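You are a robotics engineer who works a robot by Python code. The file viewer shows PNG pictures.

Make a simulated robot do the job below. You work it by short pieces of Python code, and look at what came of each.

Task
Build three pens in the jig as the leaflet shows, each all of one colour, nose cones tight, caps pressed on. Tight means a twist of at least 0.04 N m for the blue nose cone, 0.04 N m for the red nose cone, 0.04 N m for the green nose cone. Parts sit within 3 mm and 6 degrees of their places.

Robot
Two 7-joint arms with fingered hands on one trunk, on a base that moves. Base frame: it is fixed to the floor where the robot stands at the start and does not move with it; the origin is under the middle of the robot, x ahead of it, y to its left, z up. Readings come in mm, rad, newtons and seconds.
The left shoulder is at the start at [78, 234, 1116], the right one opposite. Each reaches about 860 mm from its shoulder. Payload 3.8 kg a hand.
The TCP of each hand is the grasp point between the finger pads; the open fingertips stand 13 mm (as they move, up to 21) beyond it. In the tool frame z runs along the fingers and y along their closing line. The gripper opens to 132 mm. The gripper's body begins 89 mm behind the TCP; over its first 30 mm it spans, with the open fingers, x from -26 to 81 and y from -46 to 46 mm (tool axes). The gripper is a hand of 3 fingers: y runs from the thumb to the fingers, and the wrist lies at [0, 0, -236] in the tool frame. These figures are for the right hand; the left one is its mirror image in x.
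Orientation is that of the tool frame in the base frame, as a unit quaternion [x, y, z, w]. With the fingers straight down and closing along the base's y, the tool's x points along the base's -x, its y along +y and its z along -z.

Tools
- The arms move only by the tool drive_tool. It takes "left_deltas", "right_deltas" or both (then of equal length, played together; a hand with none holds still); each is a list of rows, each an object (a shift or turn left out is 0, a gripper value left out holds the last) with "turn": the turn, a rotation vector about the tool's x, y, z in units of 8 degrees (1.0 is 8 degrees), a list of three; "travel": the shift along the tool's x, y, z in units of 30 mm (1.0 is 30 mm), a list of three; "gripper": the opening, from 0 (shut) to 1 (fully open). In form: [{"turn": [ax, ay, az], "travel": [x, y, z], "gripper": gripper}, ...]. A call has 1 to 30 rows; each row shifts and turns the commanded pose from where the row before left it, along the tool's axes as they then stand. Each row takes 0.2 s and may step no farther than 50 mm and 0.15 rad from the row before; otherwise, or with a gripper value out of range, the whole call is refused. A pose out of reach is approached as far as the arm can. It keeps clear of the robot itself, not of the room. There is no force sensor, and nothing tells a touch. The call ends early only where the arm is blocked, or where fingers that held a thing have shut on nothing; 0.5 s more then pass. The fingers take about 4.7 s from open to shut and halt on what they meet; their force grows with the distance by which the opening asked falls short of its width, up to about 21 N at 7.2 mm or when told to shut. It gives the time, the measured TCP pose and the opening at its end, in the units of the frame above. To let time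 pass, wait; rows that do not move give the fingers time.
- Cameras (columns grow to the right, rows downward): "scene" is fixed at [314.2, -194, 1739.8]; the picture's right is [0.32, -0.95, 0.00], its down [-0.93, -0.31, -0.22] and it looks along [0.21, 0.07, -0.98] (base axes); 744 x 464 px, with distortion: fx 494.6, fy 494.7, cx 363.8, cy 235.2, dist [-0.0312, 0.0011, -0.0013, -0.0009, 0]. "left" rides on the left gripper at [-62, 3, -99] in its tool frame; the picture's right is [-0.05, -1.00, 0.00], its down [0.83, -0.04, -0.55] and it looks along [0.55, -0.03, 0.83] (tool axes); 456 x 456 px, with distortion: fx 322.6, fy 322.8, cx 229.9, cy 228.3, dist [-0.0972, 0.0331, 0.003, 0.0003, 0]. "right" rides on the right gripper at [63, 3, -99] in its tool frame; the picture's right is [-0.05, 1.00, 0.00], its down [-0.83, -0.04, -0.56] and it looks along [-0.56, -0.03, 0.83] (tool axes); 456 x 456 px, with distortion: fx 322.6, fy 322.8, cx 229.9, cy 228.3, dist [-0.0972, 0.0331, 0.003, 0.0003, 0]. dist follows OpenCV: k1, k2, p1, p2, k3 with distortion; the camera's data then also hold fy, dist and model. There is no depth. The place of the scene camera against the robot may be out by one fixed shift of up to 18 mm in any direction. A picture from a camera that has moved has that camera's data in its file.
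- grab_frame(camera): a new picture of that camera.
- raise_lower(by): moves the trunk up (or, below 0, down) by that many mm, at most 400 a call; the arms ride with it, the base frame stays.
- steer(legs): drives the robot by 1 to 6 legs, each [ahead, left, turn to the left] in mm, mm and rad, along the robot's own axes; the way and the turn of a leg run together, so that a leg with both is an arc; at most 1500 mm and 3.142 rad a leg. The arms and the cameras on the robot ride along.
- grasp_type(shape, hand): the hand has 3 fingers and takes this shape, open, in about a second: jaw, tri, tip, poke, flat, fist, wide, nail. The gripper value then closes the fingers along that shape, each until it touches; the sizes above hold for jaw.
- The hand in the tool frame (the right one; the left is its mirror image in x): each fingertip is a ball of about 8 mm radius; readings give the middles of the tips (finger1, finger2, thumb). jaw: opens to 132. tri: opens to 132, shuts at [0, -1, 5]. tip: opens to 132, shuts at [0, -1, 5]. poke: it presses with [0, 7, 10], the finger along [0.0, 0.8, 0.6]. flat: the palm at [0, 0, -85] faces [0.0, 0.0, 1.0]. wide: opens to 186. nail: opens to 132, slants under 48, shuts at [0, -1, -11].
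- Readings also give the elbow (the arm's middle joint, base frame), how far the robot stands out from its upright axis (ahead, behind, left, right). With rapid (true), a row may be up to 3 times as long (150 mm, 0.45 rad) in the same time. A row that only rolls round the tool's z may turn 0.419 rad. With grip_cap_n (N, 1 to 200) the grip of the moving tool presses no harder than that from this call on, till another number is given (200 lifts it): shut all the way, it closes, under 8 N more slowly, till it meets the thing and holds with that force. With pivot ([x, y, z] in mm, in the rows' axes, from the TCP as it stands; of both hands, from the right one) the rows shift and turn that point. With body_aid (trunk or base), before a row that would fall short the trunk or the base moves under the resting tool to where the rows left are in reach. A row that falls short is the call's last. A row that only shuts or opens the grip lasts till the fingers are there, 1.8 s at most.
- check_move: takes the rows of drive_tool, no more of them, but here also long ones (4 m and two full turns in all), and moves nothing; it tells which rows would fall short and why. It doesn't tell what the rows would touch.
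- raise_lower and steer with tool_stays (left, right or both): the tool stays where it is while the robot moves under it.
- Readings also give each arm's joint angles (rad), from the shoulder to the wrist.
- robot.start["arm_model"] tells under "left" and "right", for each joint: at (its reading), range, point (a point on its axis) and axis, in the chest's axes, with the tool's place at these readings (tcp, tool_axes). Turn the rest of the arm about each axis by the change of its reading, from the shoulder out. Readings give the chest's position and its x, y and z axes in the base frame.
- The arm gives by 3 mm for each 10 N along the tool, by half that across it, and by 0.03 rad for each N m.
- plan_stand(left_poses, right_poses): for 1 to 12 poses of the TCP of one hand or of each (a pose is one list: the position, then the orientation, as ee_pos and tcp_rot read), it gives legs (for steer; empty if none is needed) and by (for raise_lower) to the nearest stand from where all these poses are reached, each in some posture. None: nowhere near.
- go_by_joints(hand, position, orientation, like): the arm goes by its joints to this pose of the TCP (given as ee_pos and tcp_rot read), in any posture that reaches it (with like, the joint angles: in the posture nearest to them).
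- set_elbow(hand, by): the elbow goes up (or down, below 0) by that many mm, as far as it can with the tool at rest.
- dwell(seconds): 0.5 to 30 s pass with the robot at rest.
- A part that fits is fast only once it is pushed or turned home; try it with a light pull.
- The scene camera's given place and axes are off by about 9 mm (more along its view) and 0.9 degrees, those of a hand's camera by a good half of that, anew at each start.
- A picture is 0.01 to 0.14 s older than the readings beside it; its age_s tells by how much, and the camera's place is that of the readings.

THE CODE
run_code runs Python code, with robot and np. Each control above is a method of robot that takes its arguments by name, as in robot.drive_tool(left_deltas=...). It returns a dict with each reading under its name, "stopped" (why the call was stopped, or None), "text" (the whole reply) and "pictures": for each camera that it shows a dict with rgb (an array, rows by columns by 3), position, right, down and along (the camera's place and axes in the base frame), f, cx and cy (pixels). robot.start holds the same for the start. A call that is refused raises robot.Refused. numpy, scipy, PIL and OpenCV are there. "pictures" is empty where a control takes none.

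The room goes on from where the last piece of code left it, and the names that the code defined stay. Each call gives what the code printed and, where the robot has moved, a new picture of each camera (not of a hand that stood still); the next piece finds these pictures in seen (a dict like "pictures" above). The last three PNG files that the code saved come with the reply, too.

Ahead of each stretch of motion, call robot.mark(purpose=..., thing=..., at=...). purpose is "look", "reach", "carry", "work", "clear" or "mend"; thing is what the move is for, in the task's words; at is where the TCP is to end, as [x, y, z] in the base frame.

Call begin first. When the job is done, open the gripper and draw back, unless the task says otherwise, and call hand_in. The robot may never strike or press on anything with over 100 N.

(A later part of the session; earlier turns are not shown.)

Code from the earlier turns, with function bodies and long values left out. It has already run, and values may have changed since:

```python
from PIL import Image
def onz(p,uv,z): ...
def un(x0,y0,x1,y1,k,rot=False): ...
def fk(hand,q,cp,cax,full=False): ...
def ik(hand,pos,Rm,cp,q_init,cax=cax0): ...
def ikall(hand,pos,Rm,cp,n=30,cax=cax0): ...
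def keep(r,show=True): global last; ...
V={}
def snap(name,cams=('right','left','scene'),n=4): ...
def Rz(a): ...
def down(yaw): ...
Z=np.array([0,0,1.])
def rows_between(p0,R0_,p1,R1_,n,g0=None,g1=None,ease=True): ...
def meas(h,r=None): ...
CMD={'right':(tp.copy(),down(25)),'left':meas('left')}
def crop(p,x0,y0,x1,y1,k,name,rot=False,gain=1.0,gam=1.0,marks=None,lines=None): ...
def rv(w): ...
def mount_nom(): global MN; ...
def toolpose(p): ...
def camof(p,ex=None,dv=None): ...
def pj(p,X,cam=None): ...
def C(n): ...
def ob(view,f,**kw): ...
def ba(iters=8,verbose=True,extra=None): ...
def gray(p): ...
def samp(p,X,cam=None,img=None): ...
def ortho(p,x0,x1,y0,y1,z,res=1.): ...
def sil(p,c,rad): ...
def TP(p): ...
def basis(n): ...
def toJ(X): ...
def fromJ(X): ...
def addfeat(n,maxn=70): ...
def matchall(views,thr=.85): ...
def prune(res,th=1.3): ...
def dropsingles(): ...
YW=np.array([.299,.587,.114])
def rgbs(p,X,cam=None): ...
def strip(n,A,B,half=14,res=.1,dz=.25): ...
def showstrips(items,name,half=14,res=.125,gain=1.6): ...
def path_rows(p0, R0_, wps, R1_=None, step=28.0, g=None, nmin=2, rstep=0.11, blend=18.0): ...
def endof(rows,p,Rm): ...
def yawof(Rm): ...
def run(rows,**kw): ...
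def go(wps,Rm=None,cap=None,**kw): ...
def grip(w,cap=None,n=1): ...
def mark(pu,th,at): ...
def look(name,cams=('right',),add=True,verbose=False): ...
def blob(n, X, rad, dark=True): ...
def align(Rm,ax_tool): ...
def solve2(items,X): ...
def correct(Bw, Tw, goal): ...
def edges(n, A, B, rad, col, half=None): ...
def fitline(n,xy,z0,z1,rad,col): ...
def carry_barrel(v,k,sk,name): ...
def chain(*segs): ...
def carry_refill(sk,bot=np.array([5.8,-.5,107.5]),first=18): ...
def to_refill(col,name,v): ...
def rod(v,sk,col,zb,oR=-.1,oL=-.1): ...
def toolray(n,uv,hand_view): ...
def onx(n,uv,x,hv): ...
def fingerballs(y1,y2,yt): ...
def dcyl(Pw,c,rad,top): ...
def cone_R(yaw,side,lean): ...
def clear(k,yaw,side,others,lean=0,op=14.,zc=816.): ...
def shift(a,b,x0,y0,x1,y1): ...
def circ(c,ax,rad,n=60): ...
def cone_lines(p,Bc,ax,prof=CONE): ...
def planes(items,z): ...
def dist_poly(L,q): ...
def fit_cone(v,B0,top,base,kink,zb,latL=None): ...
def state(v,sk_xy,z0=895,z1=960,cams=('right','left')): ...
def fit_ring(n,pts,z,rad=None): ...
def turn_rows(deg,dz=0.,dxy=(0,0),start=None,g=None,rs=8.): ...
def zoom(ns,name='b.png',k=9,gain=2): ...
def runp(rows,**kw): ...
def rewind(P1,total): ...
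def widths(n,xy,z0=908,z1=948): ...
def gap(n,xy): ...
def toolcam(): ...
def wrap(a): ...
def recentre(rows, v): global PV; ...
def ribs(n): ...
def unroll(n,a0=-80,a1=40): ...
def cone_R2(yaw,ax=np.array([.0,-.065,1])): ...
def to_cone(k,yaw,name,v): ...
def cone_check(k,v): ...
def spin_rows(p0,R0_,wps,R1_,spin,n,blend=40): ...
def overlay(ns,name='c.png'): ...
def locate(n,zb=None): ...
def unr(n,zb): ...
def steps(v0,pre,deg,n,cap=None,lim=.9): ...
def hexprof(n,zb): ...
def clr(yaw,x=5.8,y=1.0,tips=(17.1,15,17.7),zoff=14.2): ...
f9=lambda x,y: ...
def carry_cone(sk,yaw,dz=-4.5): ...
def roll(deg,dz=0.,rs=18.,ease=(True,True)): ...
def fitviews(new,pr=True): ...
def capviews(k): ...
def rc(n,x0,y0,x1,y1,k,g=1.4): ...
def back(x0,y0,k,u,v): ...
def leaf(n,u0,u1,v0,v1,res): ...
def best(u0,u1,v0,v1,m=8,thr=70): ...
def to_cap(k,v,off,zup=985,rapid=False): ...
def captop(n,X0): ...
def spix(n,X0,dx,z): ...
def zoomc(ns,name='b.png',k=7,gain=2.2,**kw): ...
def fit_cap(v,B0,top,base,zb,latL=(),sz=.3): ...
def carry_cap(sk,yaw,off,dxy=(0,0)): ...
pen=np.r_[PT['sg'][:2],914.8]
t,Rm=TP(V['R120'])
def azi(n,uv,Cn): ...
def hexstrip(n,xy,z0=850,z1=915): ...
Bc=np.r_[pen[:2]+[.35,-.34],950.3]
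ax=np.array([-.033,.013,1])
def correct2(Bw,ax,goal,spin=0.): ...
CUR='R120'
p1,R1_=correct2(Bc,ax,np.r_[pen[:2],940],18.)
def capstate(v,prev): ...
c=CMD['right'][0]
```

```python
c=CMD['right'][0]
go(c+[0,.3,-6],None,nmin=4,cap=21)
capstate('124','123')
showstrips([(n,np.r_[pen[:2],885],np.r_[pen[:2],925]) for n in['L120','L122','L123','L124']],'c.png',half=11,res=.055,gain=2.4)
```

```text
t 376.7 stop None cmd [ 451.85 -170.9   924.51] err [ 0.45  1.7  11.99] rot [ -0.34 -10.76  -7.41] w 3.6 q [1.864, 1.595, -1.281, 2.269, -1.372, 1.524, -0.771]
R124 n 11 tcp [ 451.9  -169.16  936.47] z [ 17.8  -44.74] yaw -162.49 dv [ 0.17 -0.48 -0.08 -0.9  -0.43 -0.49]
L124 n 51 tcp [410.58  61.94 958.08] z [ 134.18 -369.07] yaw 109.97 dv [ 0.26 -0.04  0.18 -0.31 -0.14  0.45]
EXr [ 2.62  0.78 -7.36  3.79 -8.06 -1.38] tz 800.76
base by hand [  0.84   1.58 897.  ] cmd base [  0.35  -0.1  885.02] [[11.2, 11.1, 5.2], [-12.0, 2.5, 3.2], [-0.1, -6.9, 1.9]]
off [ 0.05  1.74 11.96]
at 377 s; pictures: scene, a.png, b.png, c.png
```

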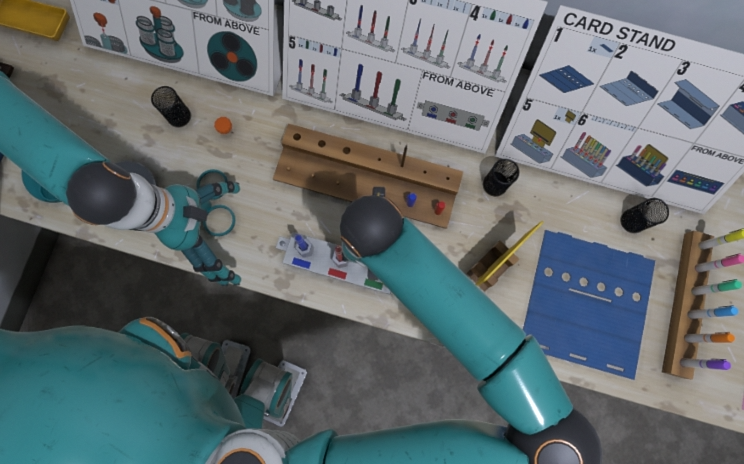

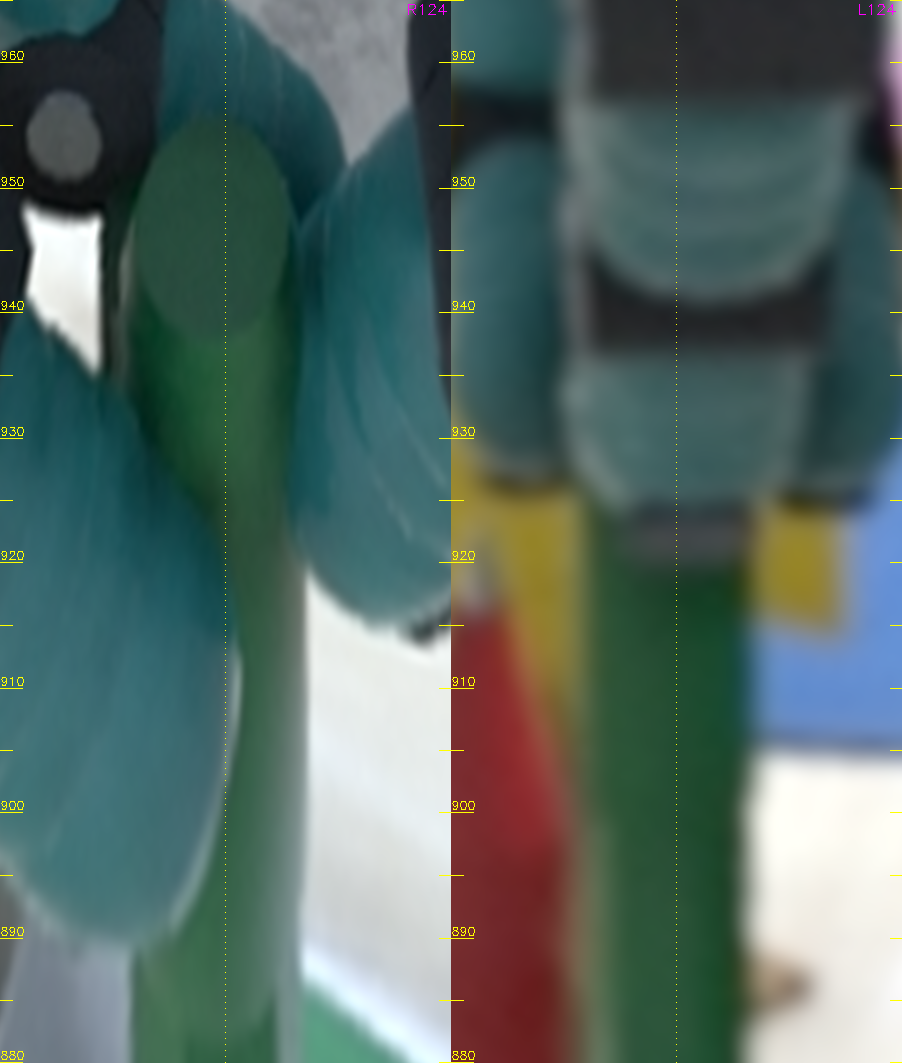

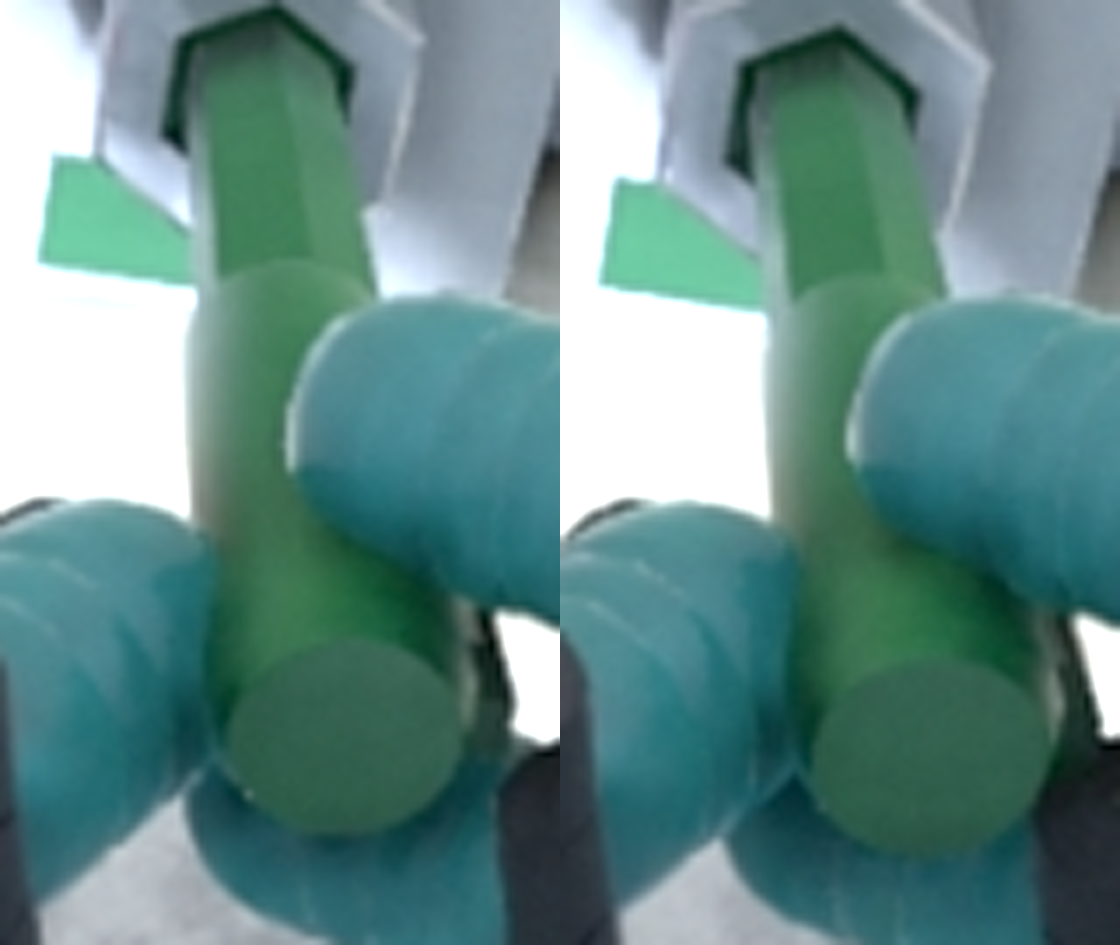

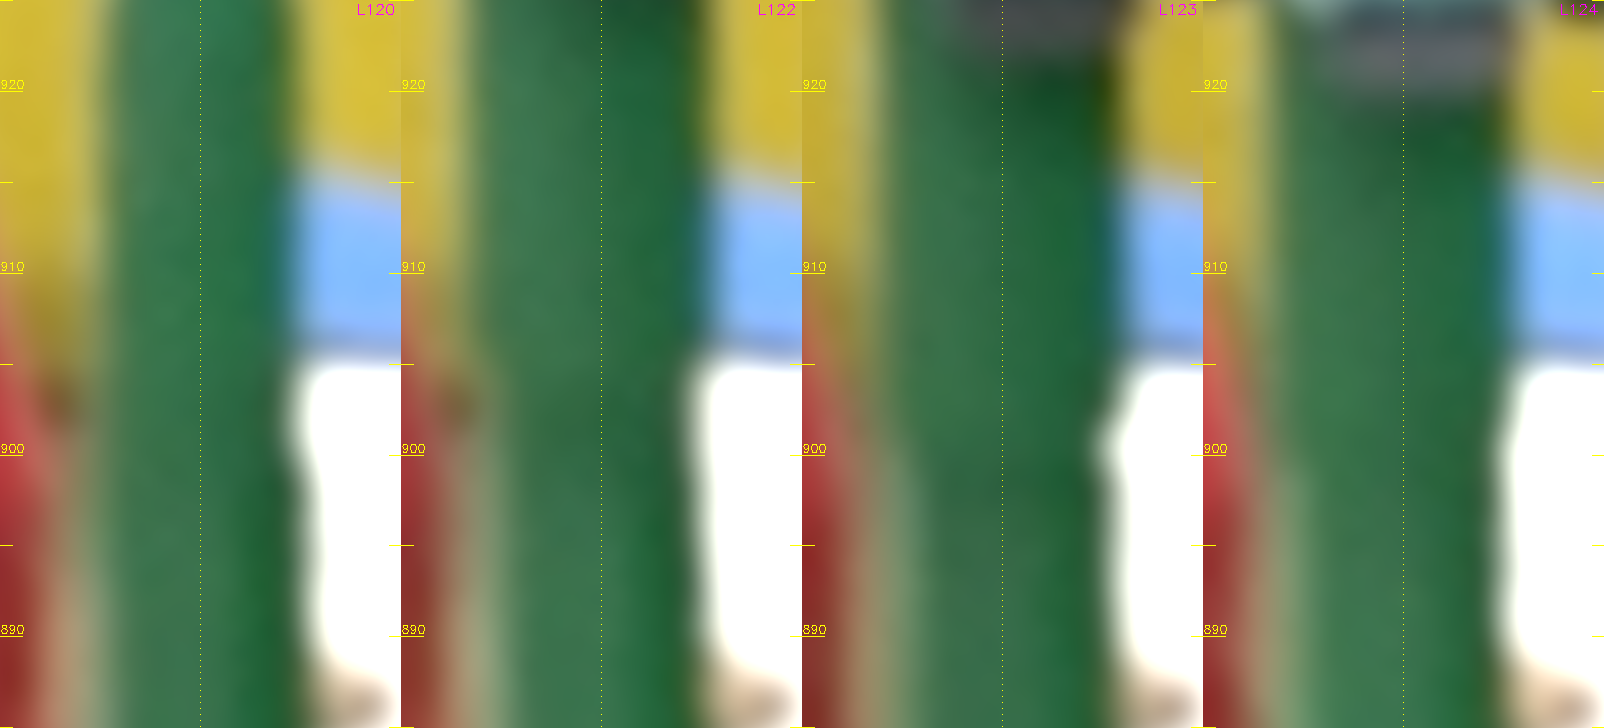

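```python
c=CMD['right'][0]
go(c+[-1.1,1.5,-4.5],None,nmin=3)
capstate('125','124')
def capz(v,xy,col):
    X=captop('R'+v,np.r_[xy[:2],947.8]); X=captop('R'+v,X); f=fitline('L'+v,xy,906,919,7.1,col); l=f(912.5)*(948-825)/(912.5-825)
    o=camof(V['R'+v])[0]; u=np.cross(np.r_[xy[:2],948]-camof(V['L'+v])[0],Z); u/=np.linalg.norm(u); d=X-o; s=(l-(o-np.r_[xy[:2],0])@u)/(d@u); Y=o+s*d
    print(v,'top',Y-np.r_[xy[:2],0]); return Y
for v in['123','124','125']: capz(v,pen,'g')
showstrips([(n,np.r_[pen[:2],885],np.r_[pen[:2],925]) for n in['L120','L123','L124','L125']],'c.png',half=11,res=.055,gain=1.5)
```

```text
t 377.8 stop None cmd [ 450.75 -169.4   920.01] err [-0.15  2.6  13.59] rot [ -3.66 -15.38  -9.3 ] w 5.2 q [1.859, 1.59, -1.283, 2.279, -1.382, 1.517, -0.759]
R125 n 10 tcp [ 450.76 -166.95  933.8 ] z [ 21.63 -46.09] yaw -162.5 dv [0.03 0.06 0.05 0.29 0.05 0.33]
L125 n 51 tcp [410.36  61.99 958.2 ] z [ 134.51 -368.98] yaw 109.98 dv [ 0.31 -0.26 -0.06 -0.37  0.18 -0.3 ]
EXr [ 2.62  0.78 -7.35  3.79 -8.07 -1.39] tz 800.75
base by hand [ -0.15   3.73 894.35] cmd base [ -0.75   1.4  880.52] [[12.2, 11.1, 4.1], [-11.5, 0.9, 1.8], [-0.1, -6.9, 1.9]]
off [ 0.01  2.45 13.78]
  L123 off -0.11 slope 0.0027 width 13.86 mad 0.11
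123 top [  0.25  -0.37 949.44]
  L124 off -0.74 slope 0.0199 width 13.89 mad 0.10
124 top [  1.24  -0.64 948.87]
  L125 off -0.19 slope 0.0213 width 13.94 mad 0.03
125 top [ -0.09   1.49 948.89]
at 378 s; pictures: scene, a.png, b.png, c.png
```

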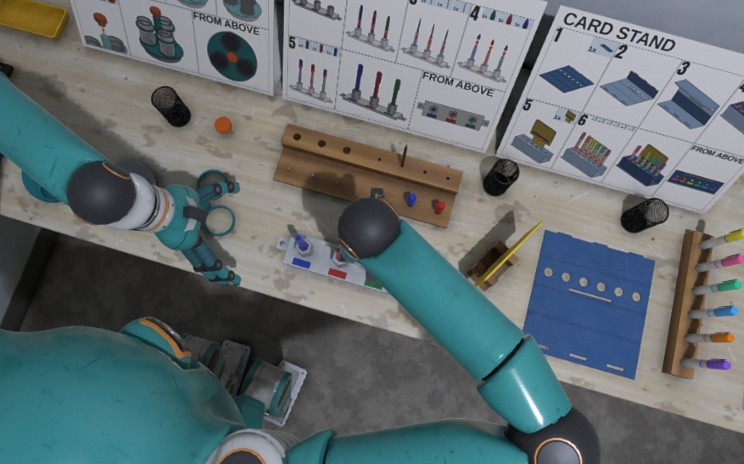

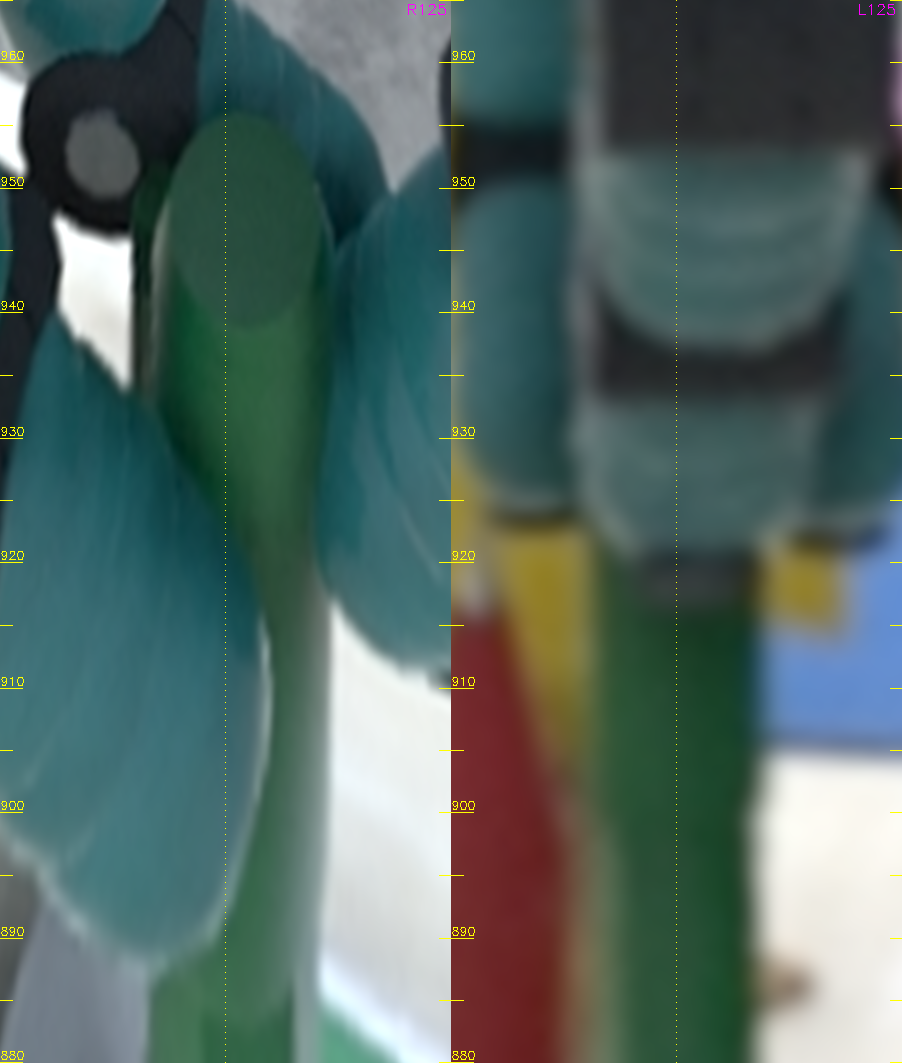

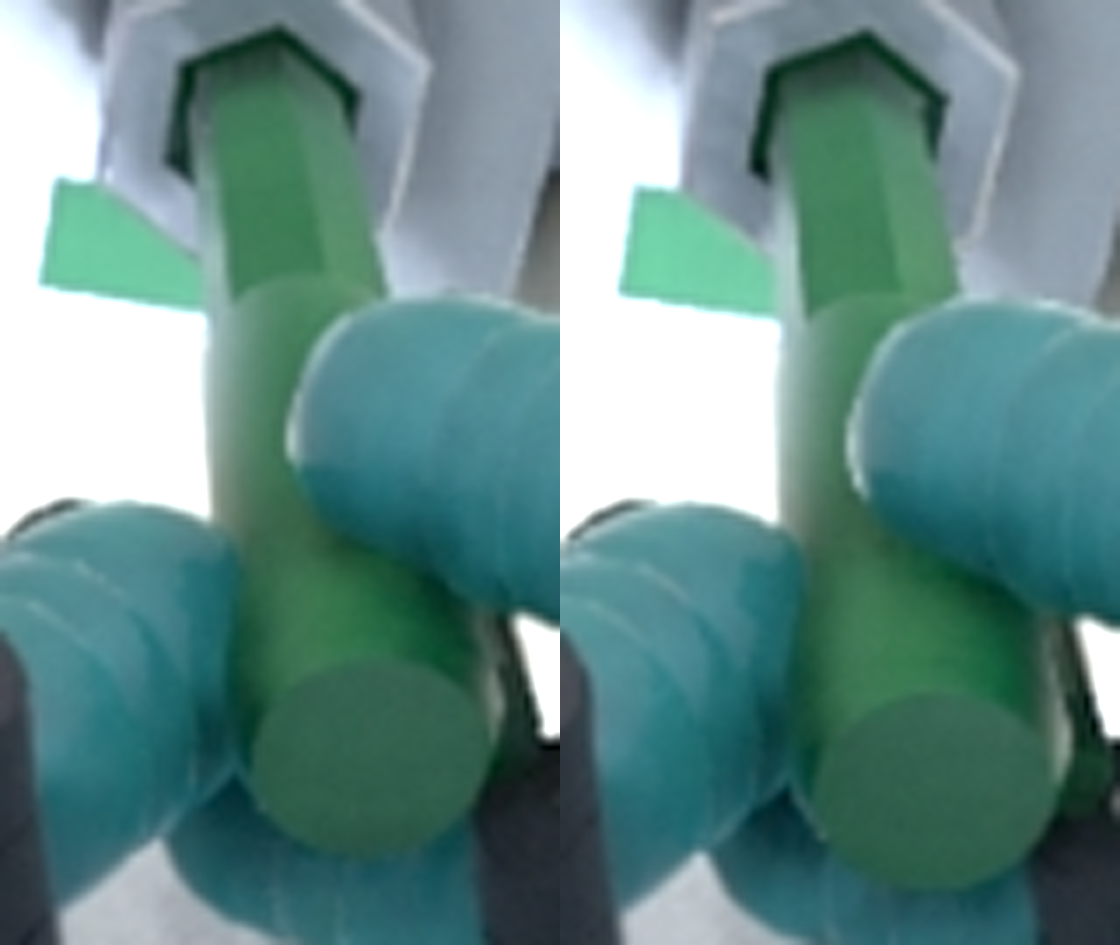

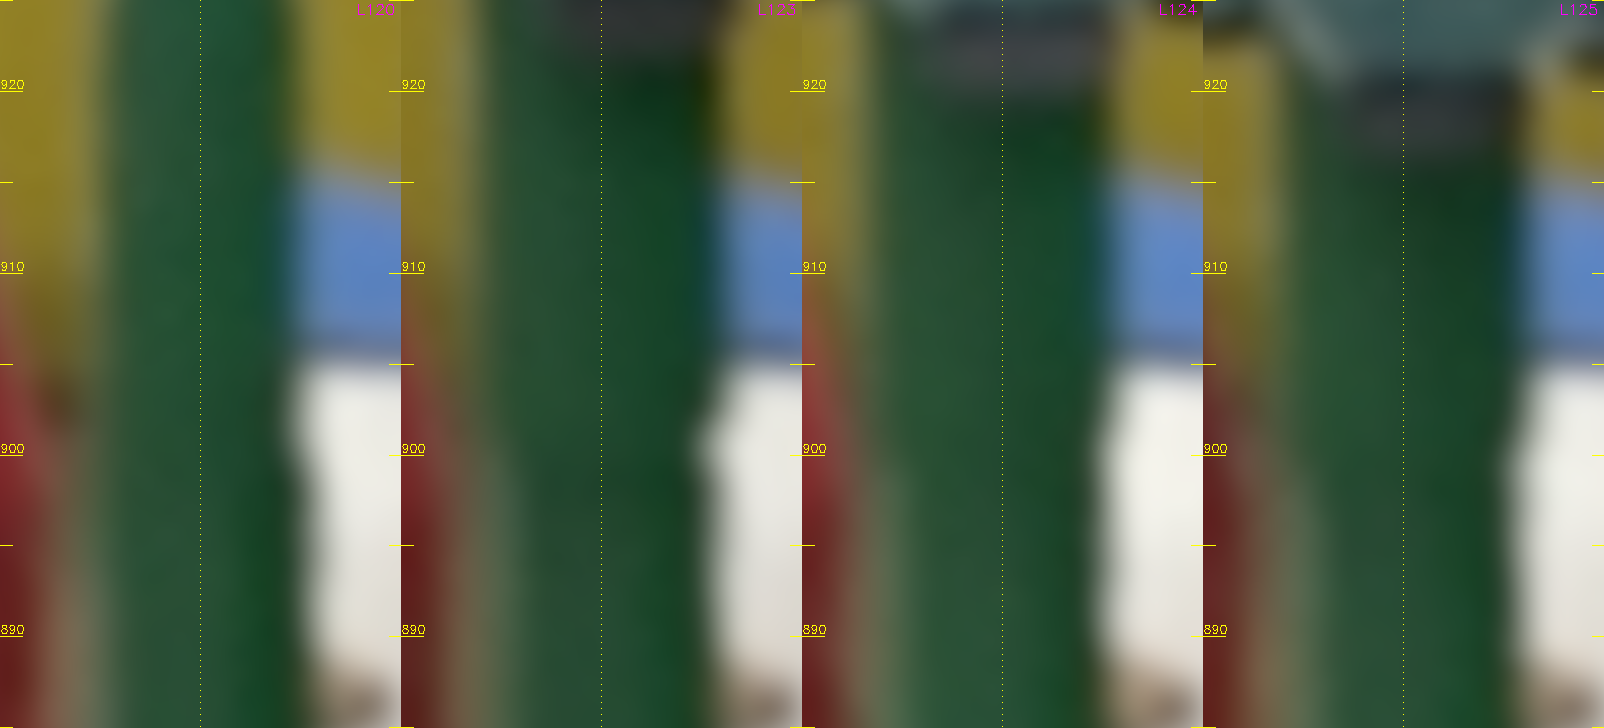

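```python
c=CMD['right'][0]
run(chain(([c+[.4,-.3,7]],None,dict(nmin=2)),([c+[.4,-.8,11.5]],None,dict(nmin=2))),grip_cap_n=10)
capstate('126','125'); 
showstrips([(n,np.r_[pen[:2],885],np.r_[pen[:2],925]) for n in['L120','L122','L125','L126']],'c.png',half=11,res=.055,gain=1.5); capz('126',pen,'g')
```

```text
t 378.9 stop None cmd [ 451.15 -170.2   931.51] err [-1.35  2.7   5.99] rot [-1.59 -2.9  -9.57] w 3.8 q [1.862, 1.593, -1.274, 2.276, -1.365, 1.529, -0.764]
R126 n 10 tcp [ 449.78 -168.1   936.91] z [ 10.05 -45.23] yaw -162.54 dv [-0.13 -0.55 -0.07 -0.77 -0.    0.06]
L126 n 49 tcp [411.02  61.44 958.2 ] z [ 134.87 -369.4 ] yaw 109.97 dv [ 0.09 -0.31  0.1   0.77  0.41 -0.55]
EXr [ 2.61  0.79 -7.32  3.78 -8.06 -1.38] tz 800.74
base by hand [ -1.59   2.61 897.42] cmd base [ -0.35   0.6  892.02] [[11.3, 11.7, 4.6], [-12.1, 3.1, 4.5], [0.2, -8.8, 2.0]]
off [-1.37  2.09  5.39]
  L126 off 0.90 slope 0.0697 width 13.89 mad 0.04
126 top [ -1.04  -1.12 946.21]
at 379 s; pictures: scene, right, a.png, b.png, c.png
```

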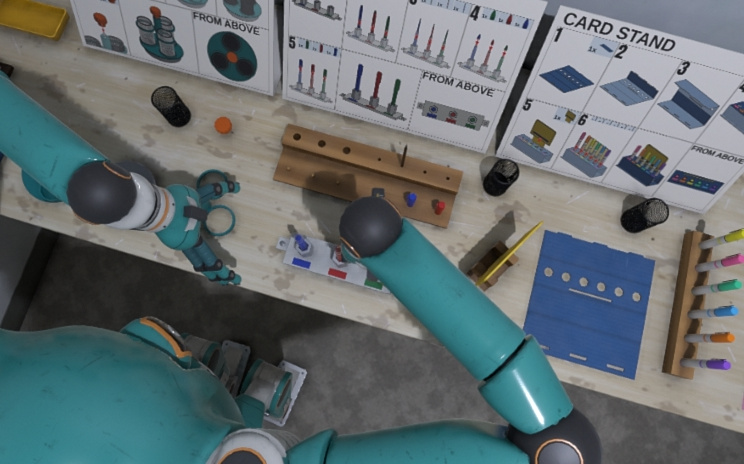

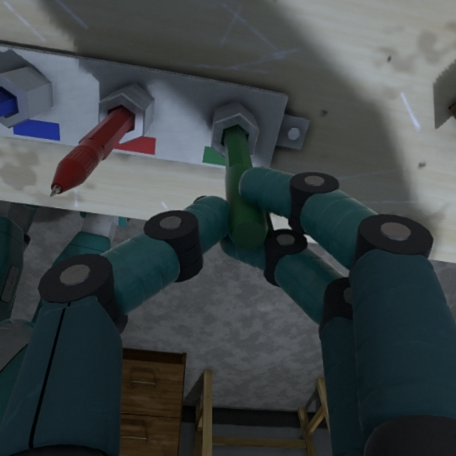

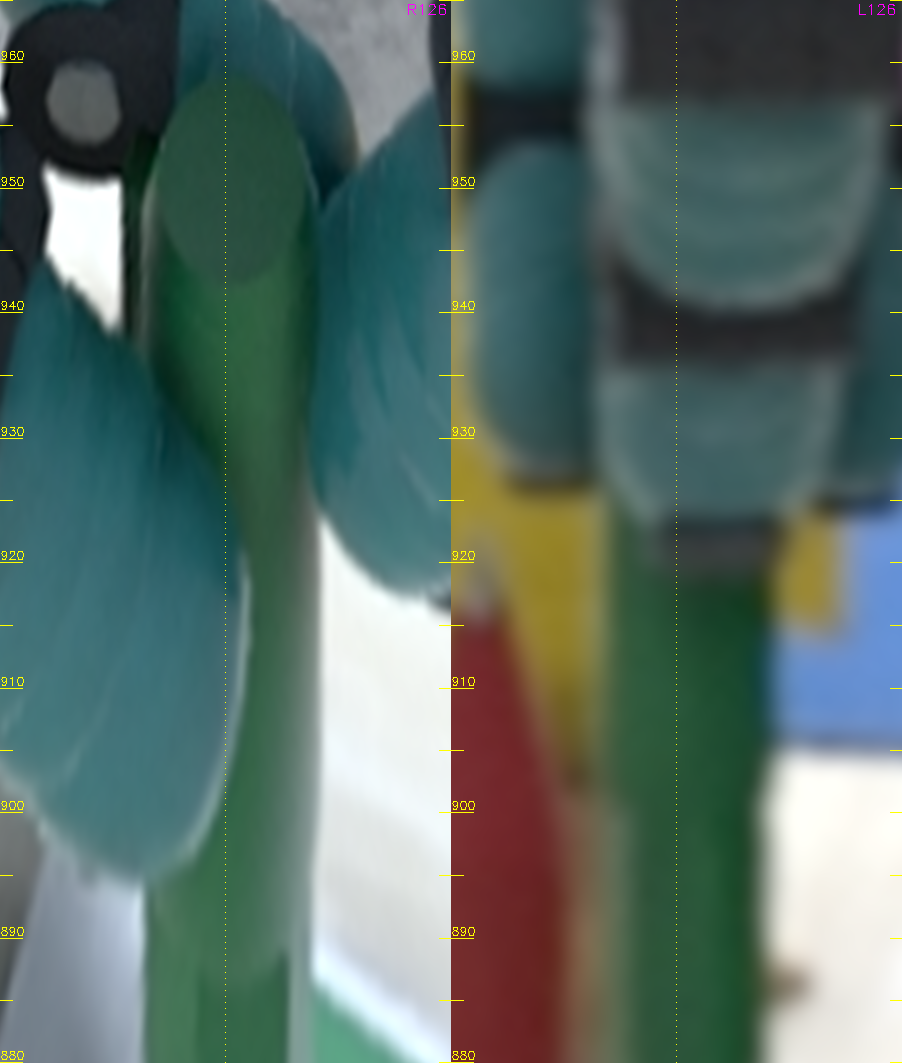

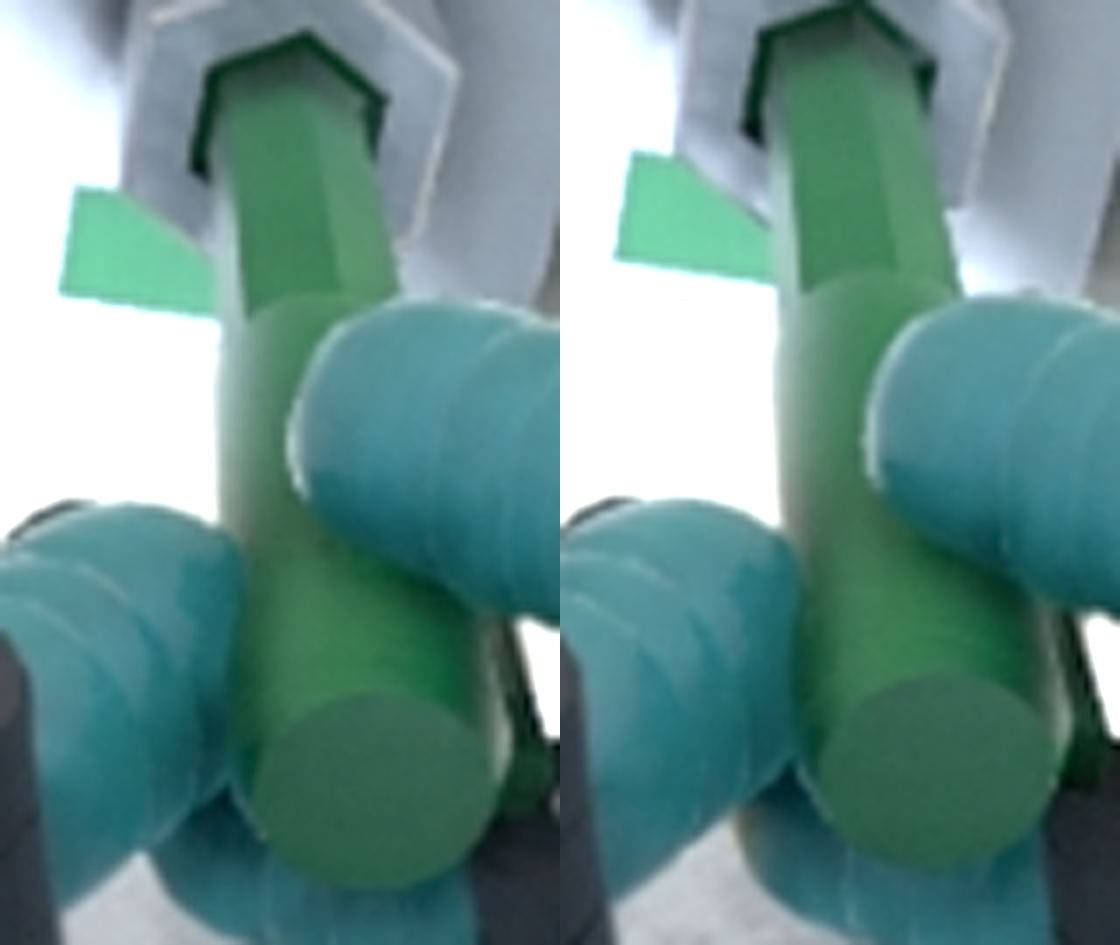

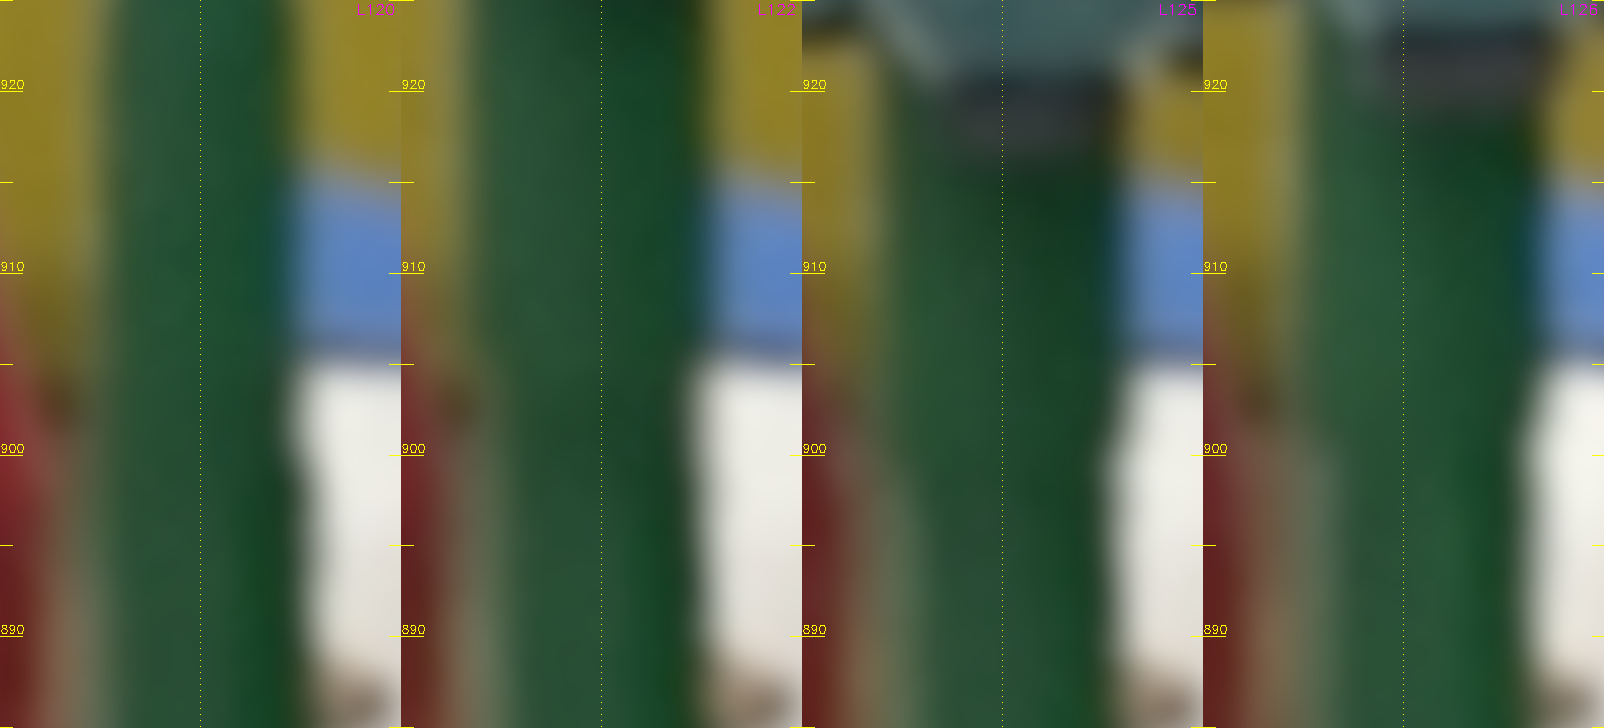

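```python
c=CMD['right'][0]
go(c+[1.0,-.3,1.6],None,nmin=1)
capstate('127','126'); 
showstrips([(n,np.r_[pen[:2],885],np.r_[pen[:2],925]) for n in['L120','L125','L126','L127']],'c.png',half=11,res=.055,gain=1.5)
```

```text
t 379.4 stop None cmd [ 452.15 -170.5   933.11] err [-2.05  0.9   5.39] rot [-1.28 -4.88 -9.52] w 3.8 q [1.864, 1.593, -1.272, 2.267, -1.361, 1.532, -0.77]
R127 n 11 tcp [ 451.06 -169.2   938.38] z [ 11.91 -44.02] yaw -162.59 dv [ 0.23 -0.03  0.11 -0.13 -0.35 -0.3 ]
L127 n 53 tcp [411.06  61.54 958.22] z [ 134.91 -369.31] yaw 109.97 dv [ 0.14 -0.24  0.12  0.84  0.4  -0.6 ]
EXr [ 2.62  0.79 -7.33  3.79 -8.07 -1.36] tz 800.75
base by hand [ -0.24   1.56 898.89] cmd base [  0.65   0.3  893.62] [[11.3, 11.7, 4.6], [-12.1, 3.1, 4.5], [0.2, -8.8, 2.0]]
off [-1.09  1.3   5.26]
at 379 s; pictures: scene, a.png, b.png, c.png
```

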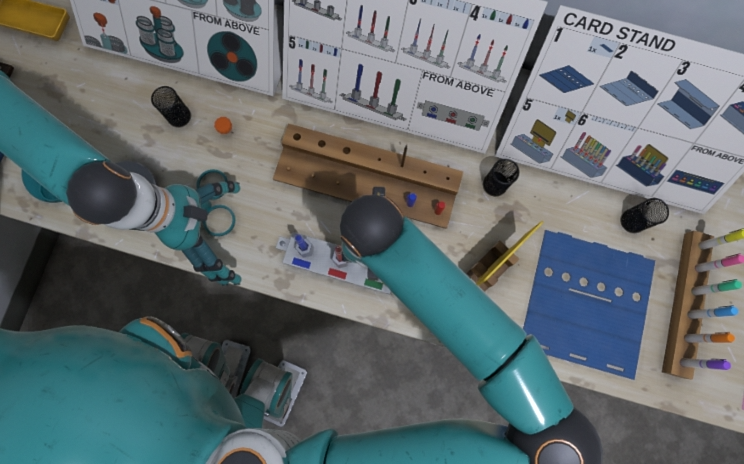

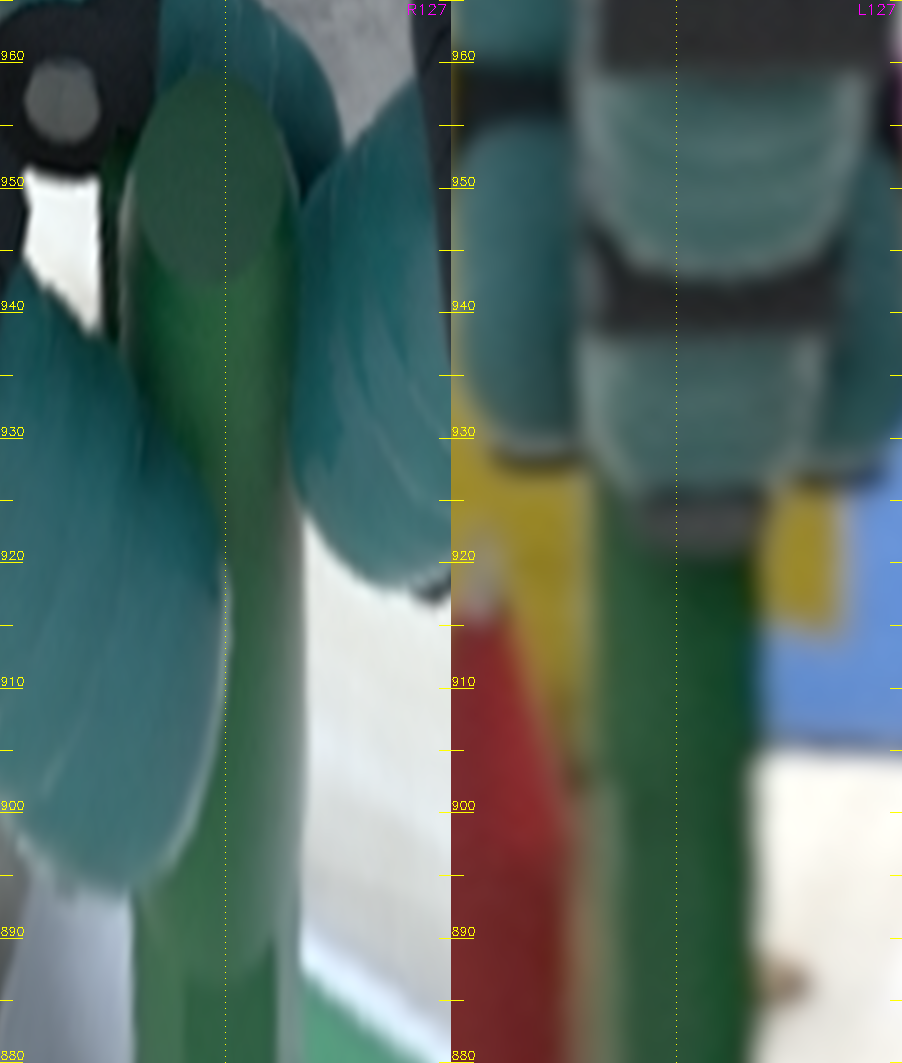

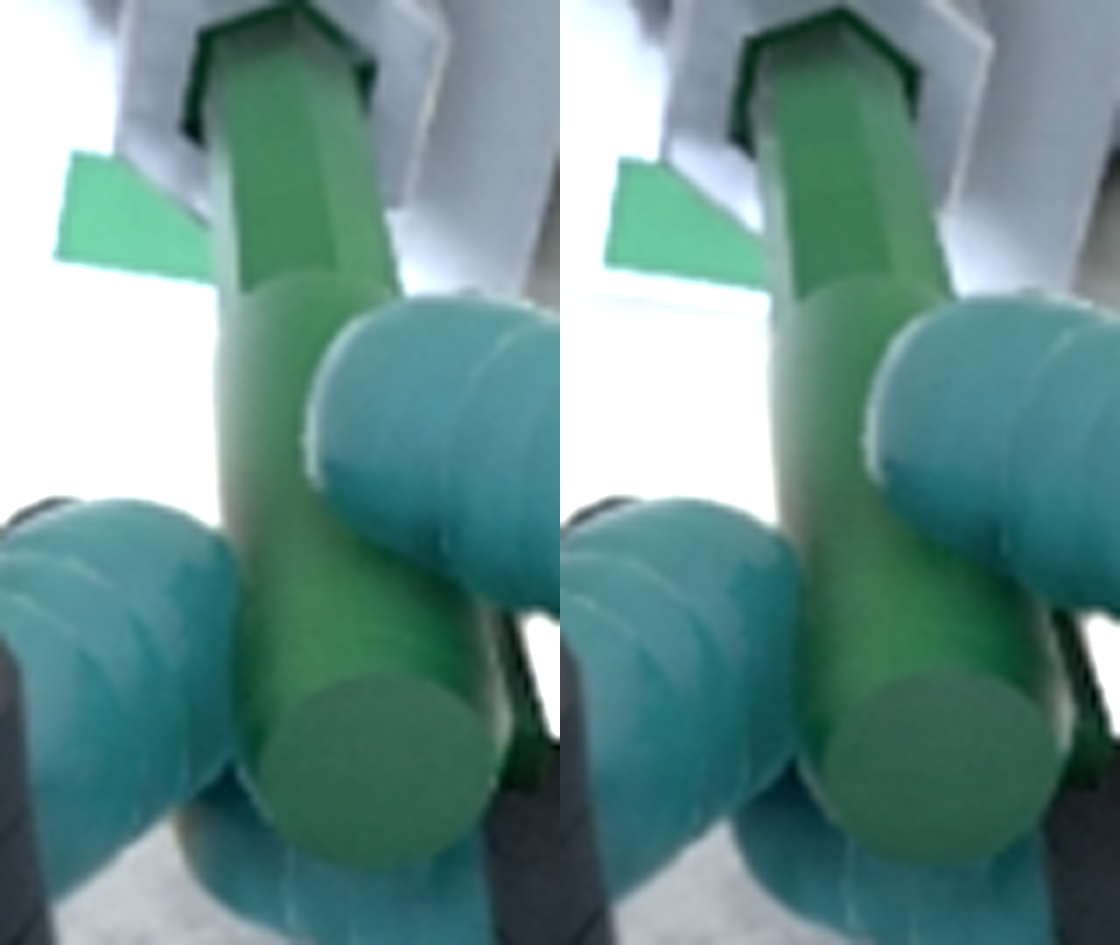

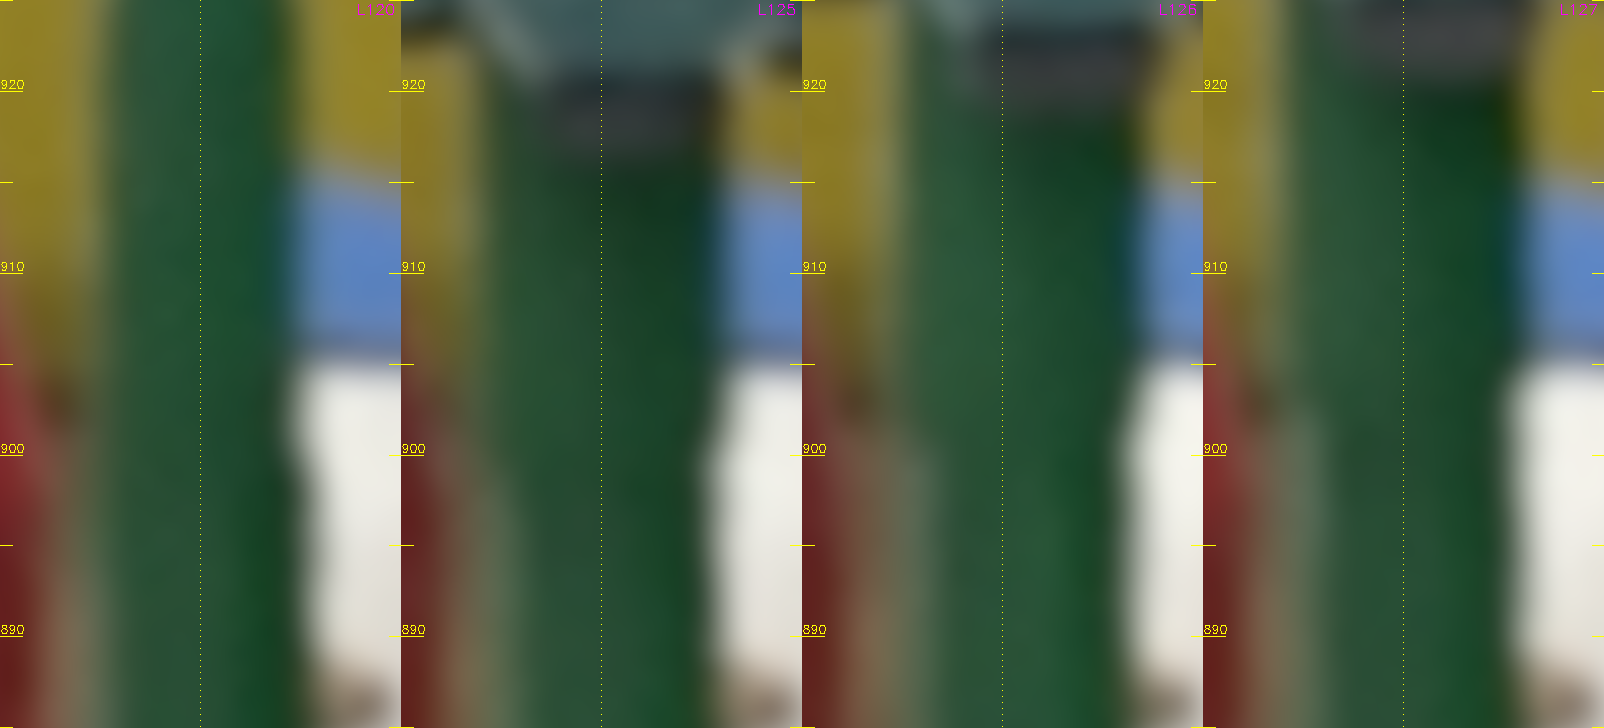

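```python
def redge(n,xy,z0=891,z1=904.6,side=1):
    im,hs,ss,u=strip(n,np.r_[xy[:2],z0],np.r_[xy[:2],z1],11,.05,.8); Y=im@YW; out=[]
    if side<0: Y=Y[:,::-1]
    m=(ss>3.5)&(ss<10)
    for row in Y: r_=row[m]; f=(r_[-20:].mean()-r_)/(r_[-20:].mean()-r_[:12].mean()); out.append(3.5+f.sum()*.05)
    return z0+hs,np.array(out)
for n in['L120','L122','L123','L124','L125','L126','L127']:
    z,e=redge(n,pen); print(n,np.round(e-e[-6:].mean(),2))
print(z)
Image.fromarray(np.hstack([crop(V[n],215,148,257,178,10,None,gain=2.6,gam=.9) for n in['R122','R123','R125','R127']])).save('a.png')
```

```text
L120 [-0.7  -0.65 -0.61 -0.64 -0.62 -0.51 -0.33 -0.12  0.02  0.08  0.06  0.05  0.08  0.08  0.04 -0.05 -0.09 -0.06]
L122 [-0.49 -0.36 -0.3  -0.27 -0.26 -0.25 -0.2  -0.11 -0.03 -0.03 -0.09 -0.1  -0.07 -0.03  0.    0.03  0.03  0.04]
L123 [ 0.53  0.55  0.53  0.33 -0.01 -0.26 -0.26 -0.09  0.08  0.14  0.14  0.12  0.07 -0.   -0.06 -0.06  0.    0.05]
L124 [ 0.4   0.47  0.51  0.45  0.29  0.09 -0.01 -0.01  0.04  0.07  0.06  0.04  0.05  0.08  0.06 -0.02 -0.08 -0.09]
L125 [ 0.62  0.61  0.61  0.56  0.44  0.24  0.01 -0.08 -0.04 -0.01 -0.03 -0.08 -0.11 -0.07 -0.01  0.04  0.07  0.08]
L126 [ 0.57  0.49  0.41  0.28  0.1  -0.04 -0.1  -0.06  0.03  0.08  0.11  0.09  0.05  0.04  0.02 -0.03 -0.05 -0.03]
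L127 [ 0.19 -0.02 -0.16 -0.22 -0.18 -0.13 -0.15 -0.17 -0.15 -0.09 -0.04  0.    0.03  0.04  0.02  0.   -0.01 -0.08]
[904.6 903.8 903.  902.2 901.4 900.6 899.8 899.  898.2 897.4 896.6 895.8 895.  894.2 893.4 892.6 891.8 891. ]
at 379 s; pictures: a.png
```

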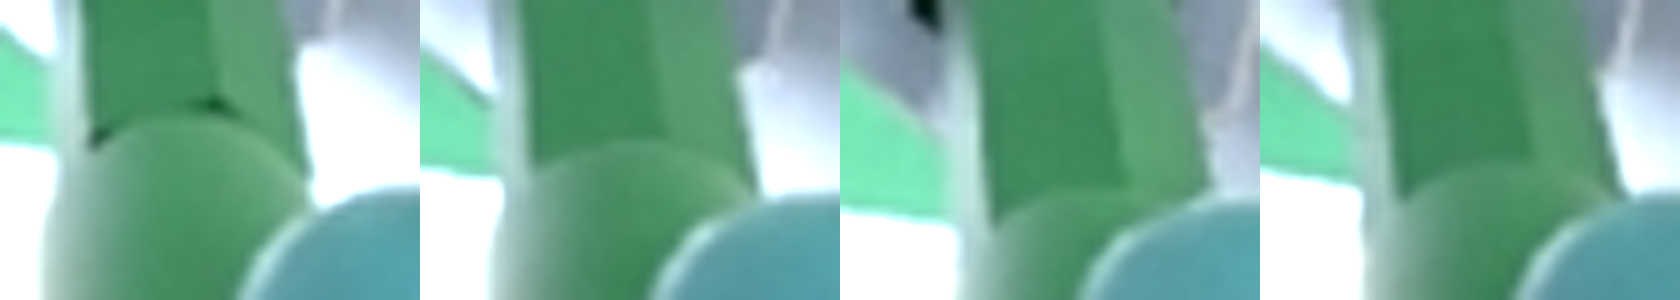

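```python
c=CMD['right'][0]
go(c+[0,.6,3.5],None,nmin=2)
capstate('128','122')
Image.fromarray(np.hstack([crop(V[n],215,148,257,178,10,None,gain=2.6,gam=.9) for n in['R122','R125','R127','R128']])).save('c.png')
for n in['L120','L122','L127','L128']:
    z,e=redge(n,pen); print(n,np.round(e-e[-6:].mean(),2))
```

```text
t 380.2 stop None cmd [ 452.15 -169.9   936.61] err [-1.05  2.3   4.59] rot [-1.28 -4.88 -9.52] w 3.8 q [1.911, 1.599, -1.311, 2.267, -1.347, 1.529, -0.771]
R128 n 11 tcp [ 451.09 -168.41  942.54] z [ 11.52 -44.09] yaw -162.57 dv [-0.15 -0.23  0.48 -0.24  0.16 -0.68]
L128 n 55 tcp [410.9   61.45 958.06] z [ 134.44 -369.3 ] yaw 109.97 dv [ 0.16 -0.22  0.05  0.87  0.61 -0.61]
EXr [ 2.61  0.79 -7.32  3.79 -8.07 -1.37] tz 800.74
base by hand [ -0.23   2.35 903.06] cmd base [  0.65   0.9  897.12] [[11.3, 11.7, 4.6], [-12.1, 3.1, 4.5], [0.2, -8.8, 2.0]]
off [-1.07  1.49  5.93]
L120 [-0.7  -0.65 -0.61 -0.64 -0.62 -0.51 -0.33 -0.13  0.02  0.08  0.06  0.05  0.08  0.08  0.04 -0.05 -0.09 -0.06]
L122 [-0.49 -0.36 -0.3  -0.27 -0.26 -0.25 -0.2  -0.11 -0.03 -0.03 -0.09 -0.1  -0.07 -0.03  0.    0.03  0.03  0.04]
L127 [ 0.2  -0.02 -0.16 -0.22 -0.18 -0.13 -0.15 -0.17 -0.15 -0.09 -0.04  0.    0.02  0.04  0.02  0.   -0.01 -0.07]
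L128 [ 0.08  0.02  0.03 -0.03 -0.11 -0.15 -0.1  -0.03  0.02  0.03  0.02  0.03  0.05  0.05  0.03 -0.02 -0.06 -0.06]
at 380 s; pictures: scene, right, a.png, b.png, c.png
```

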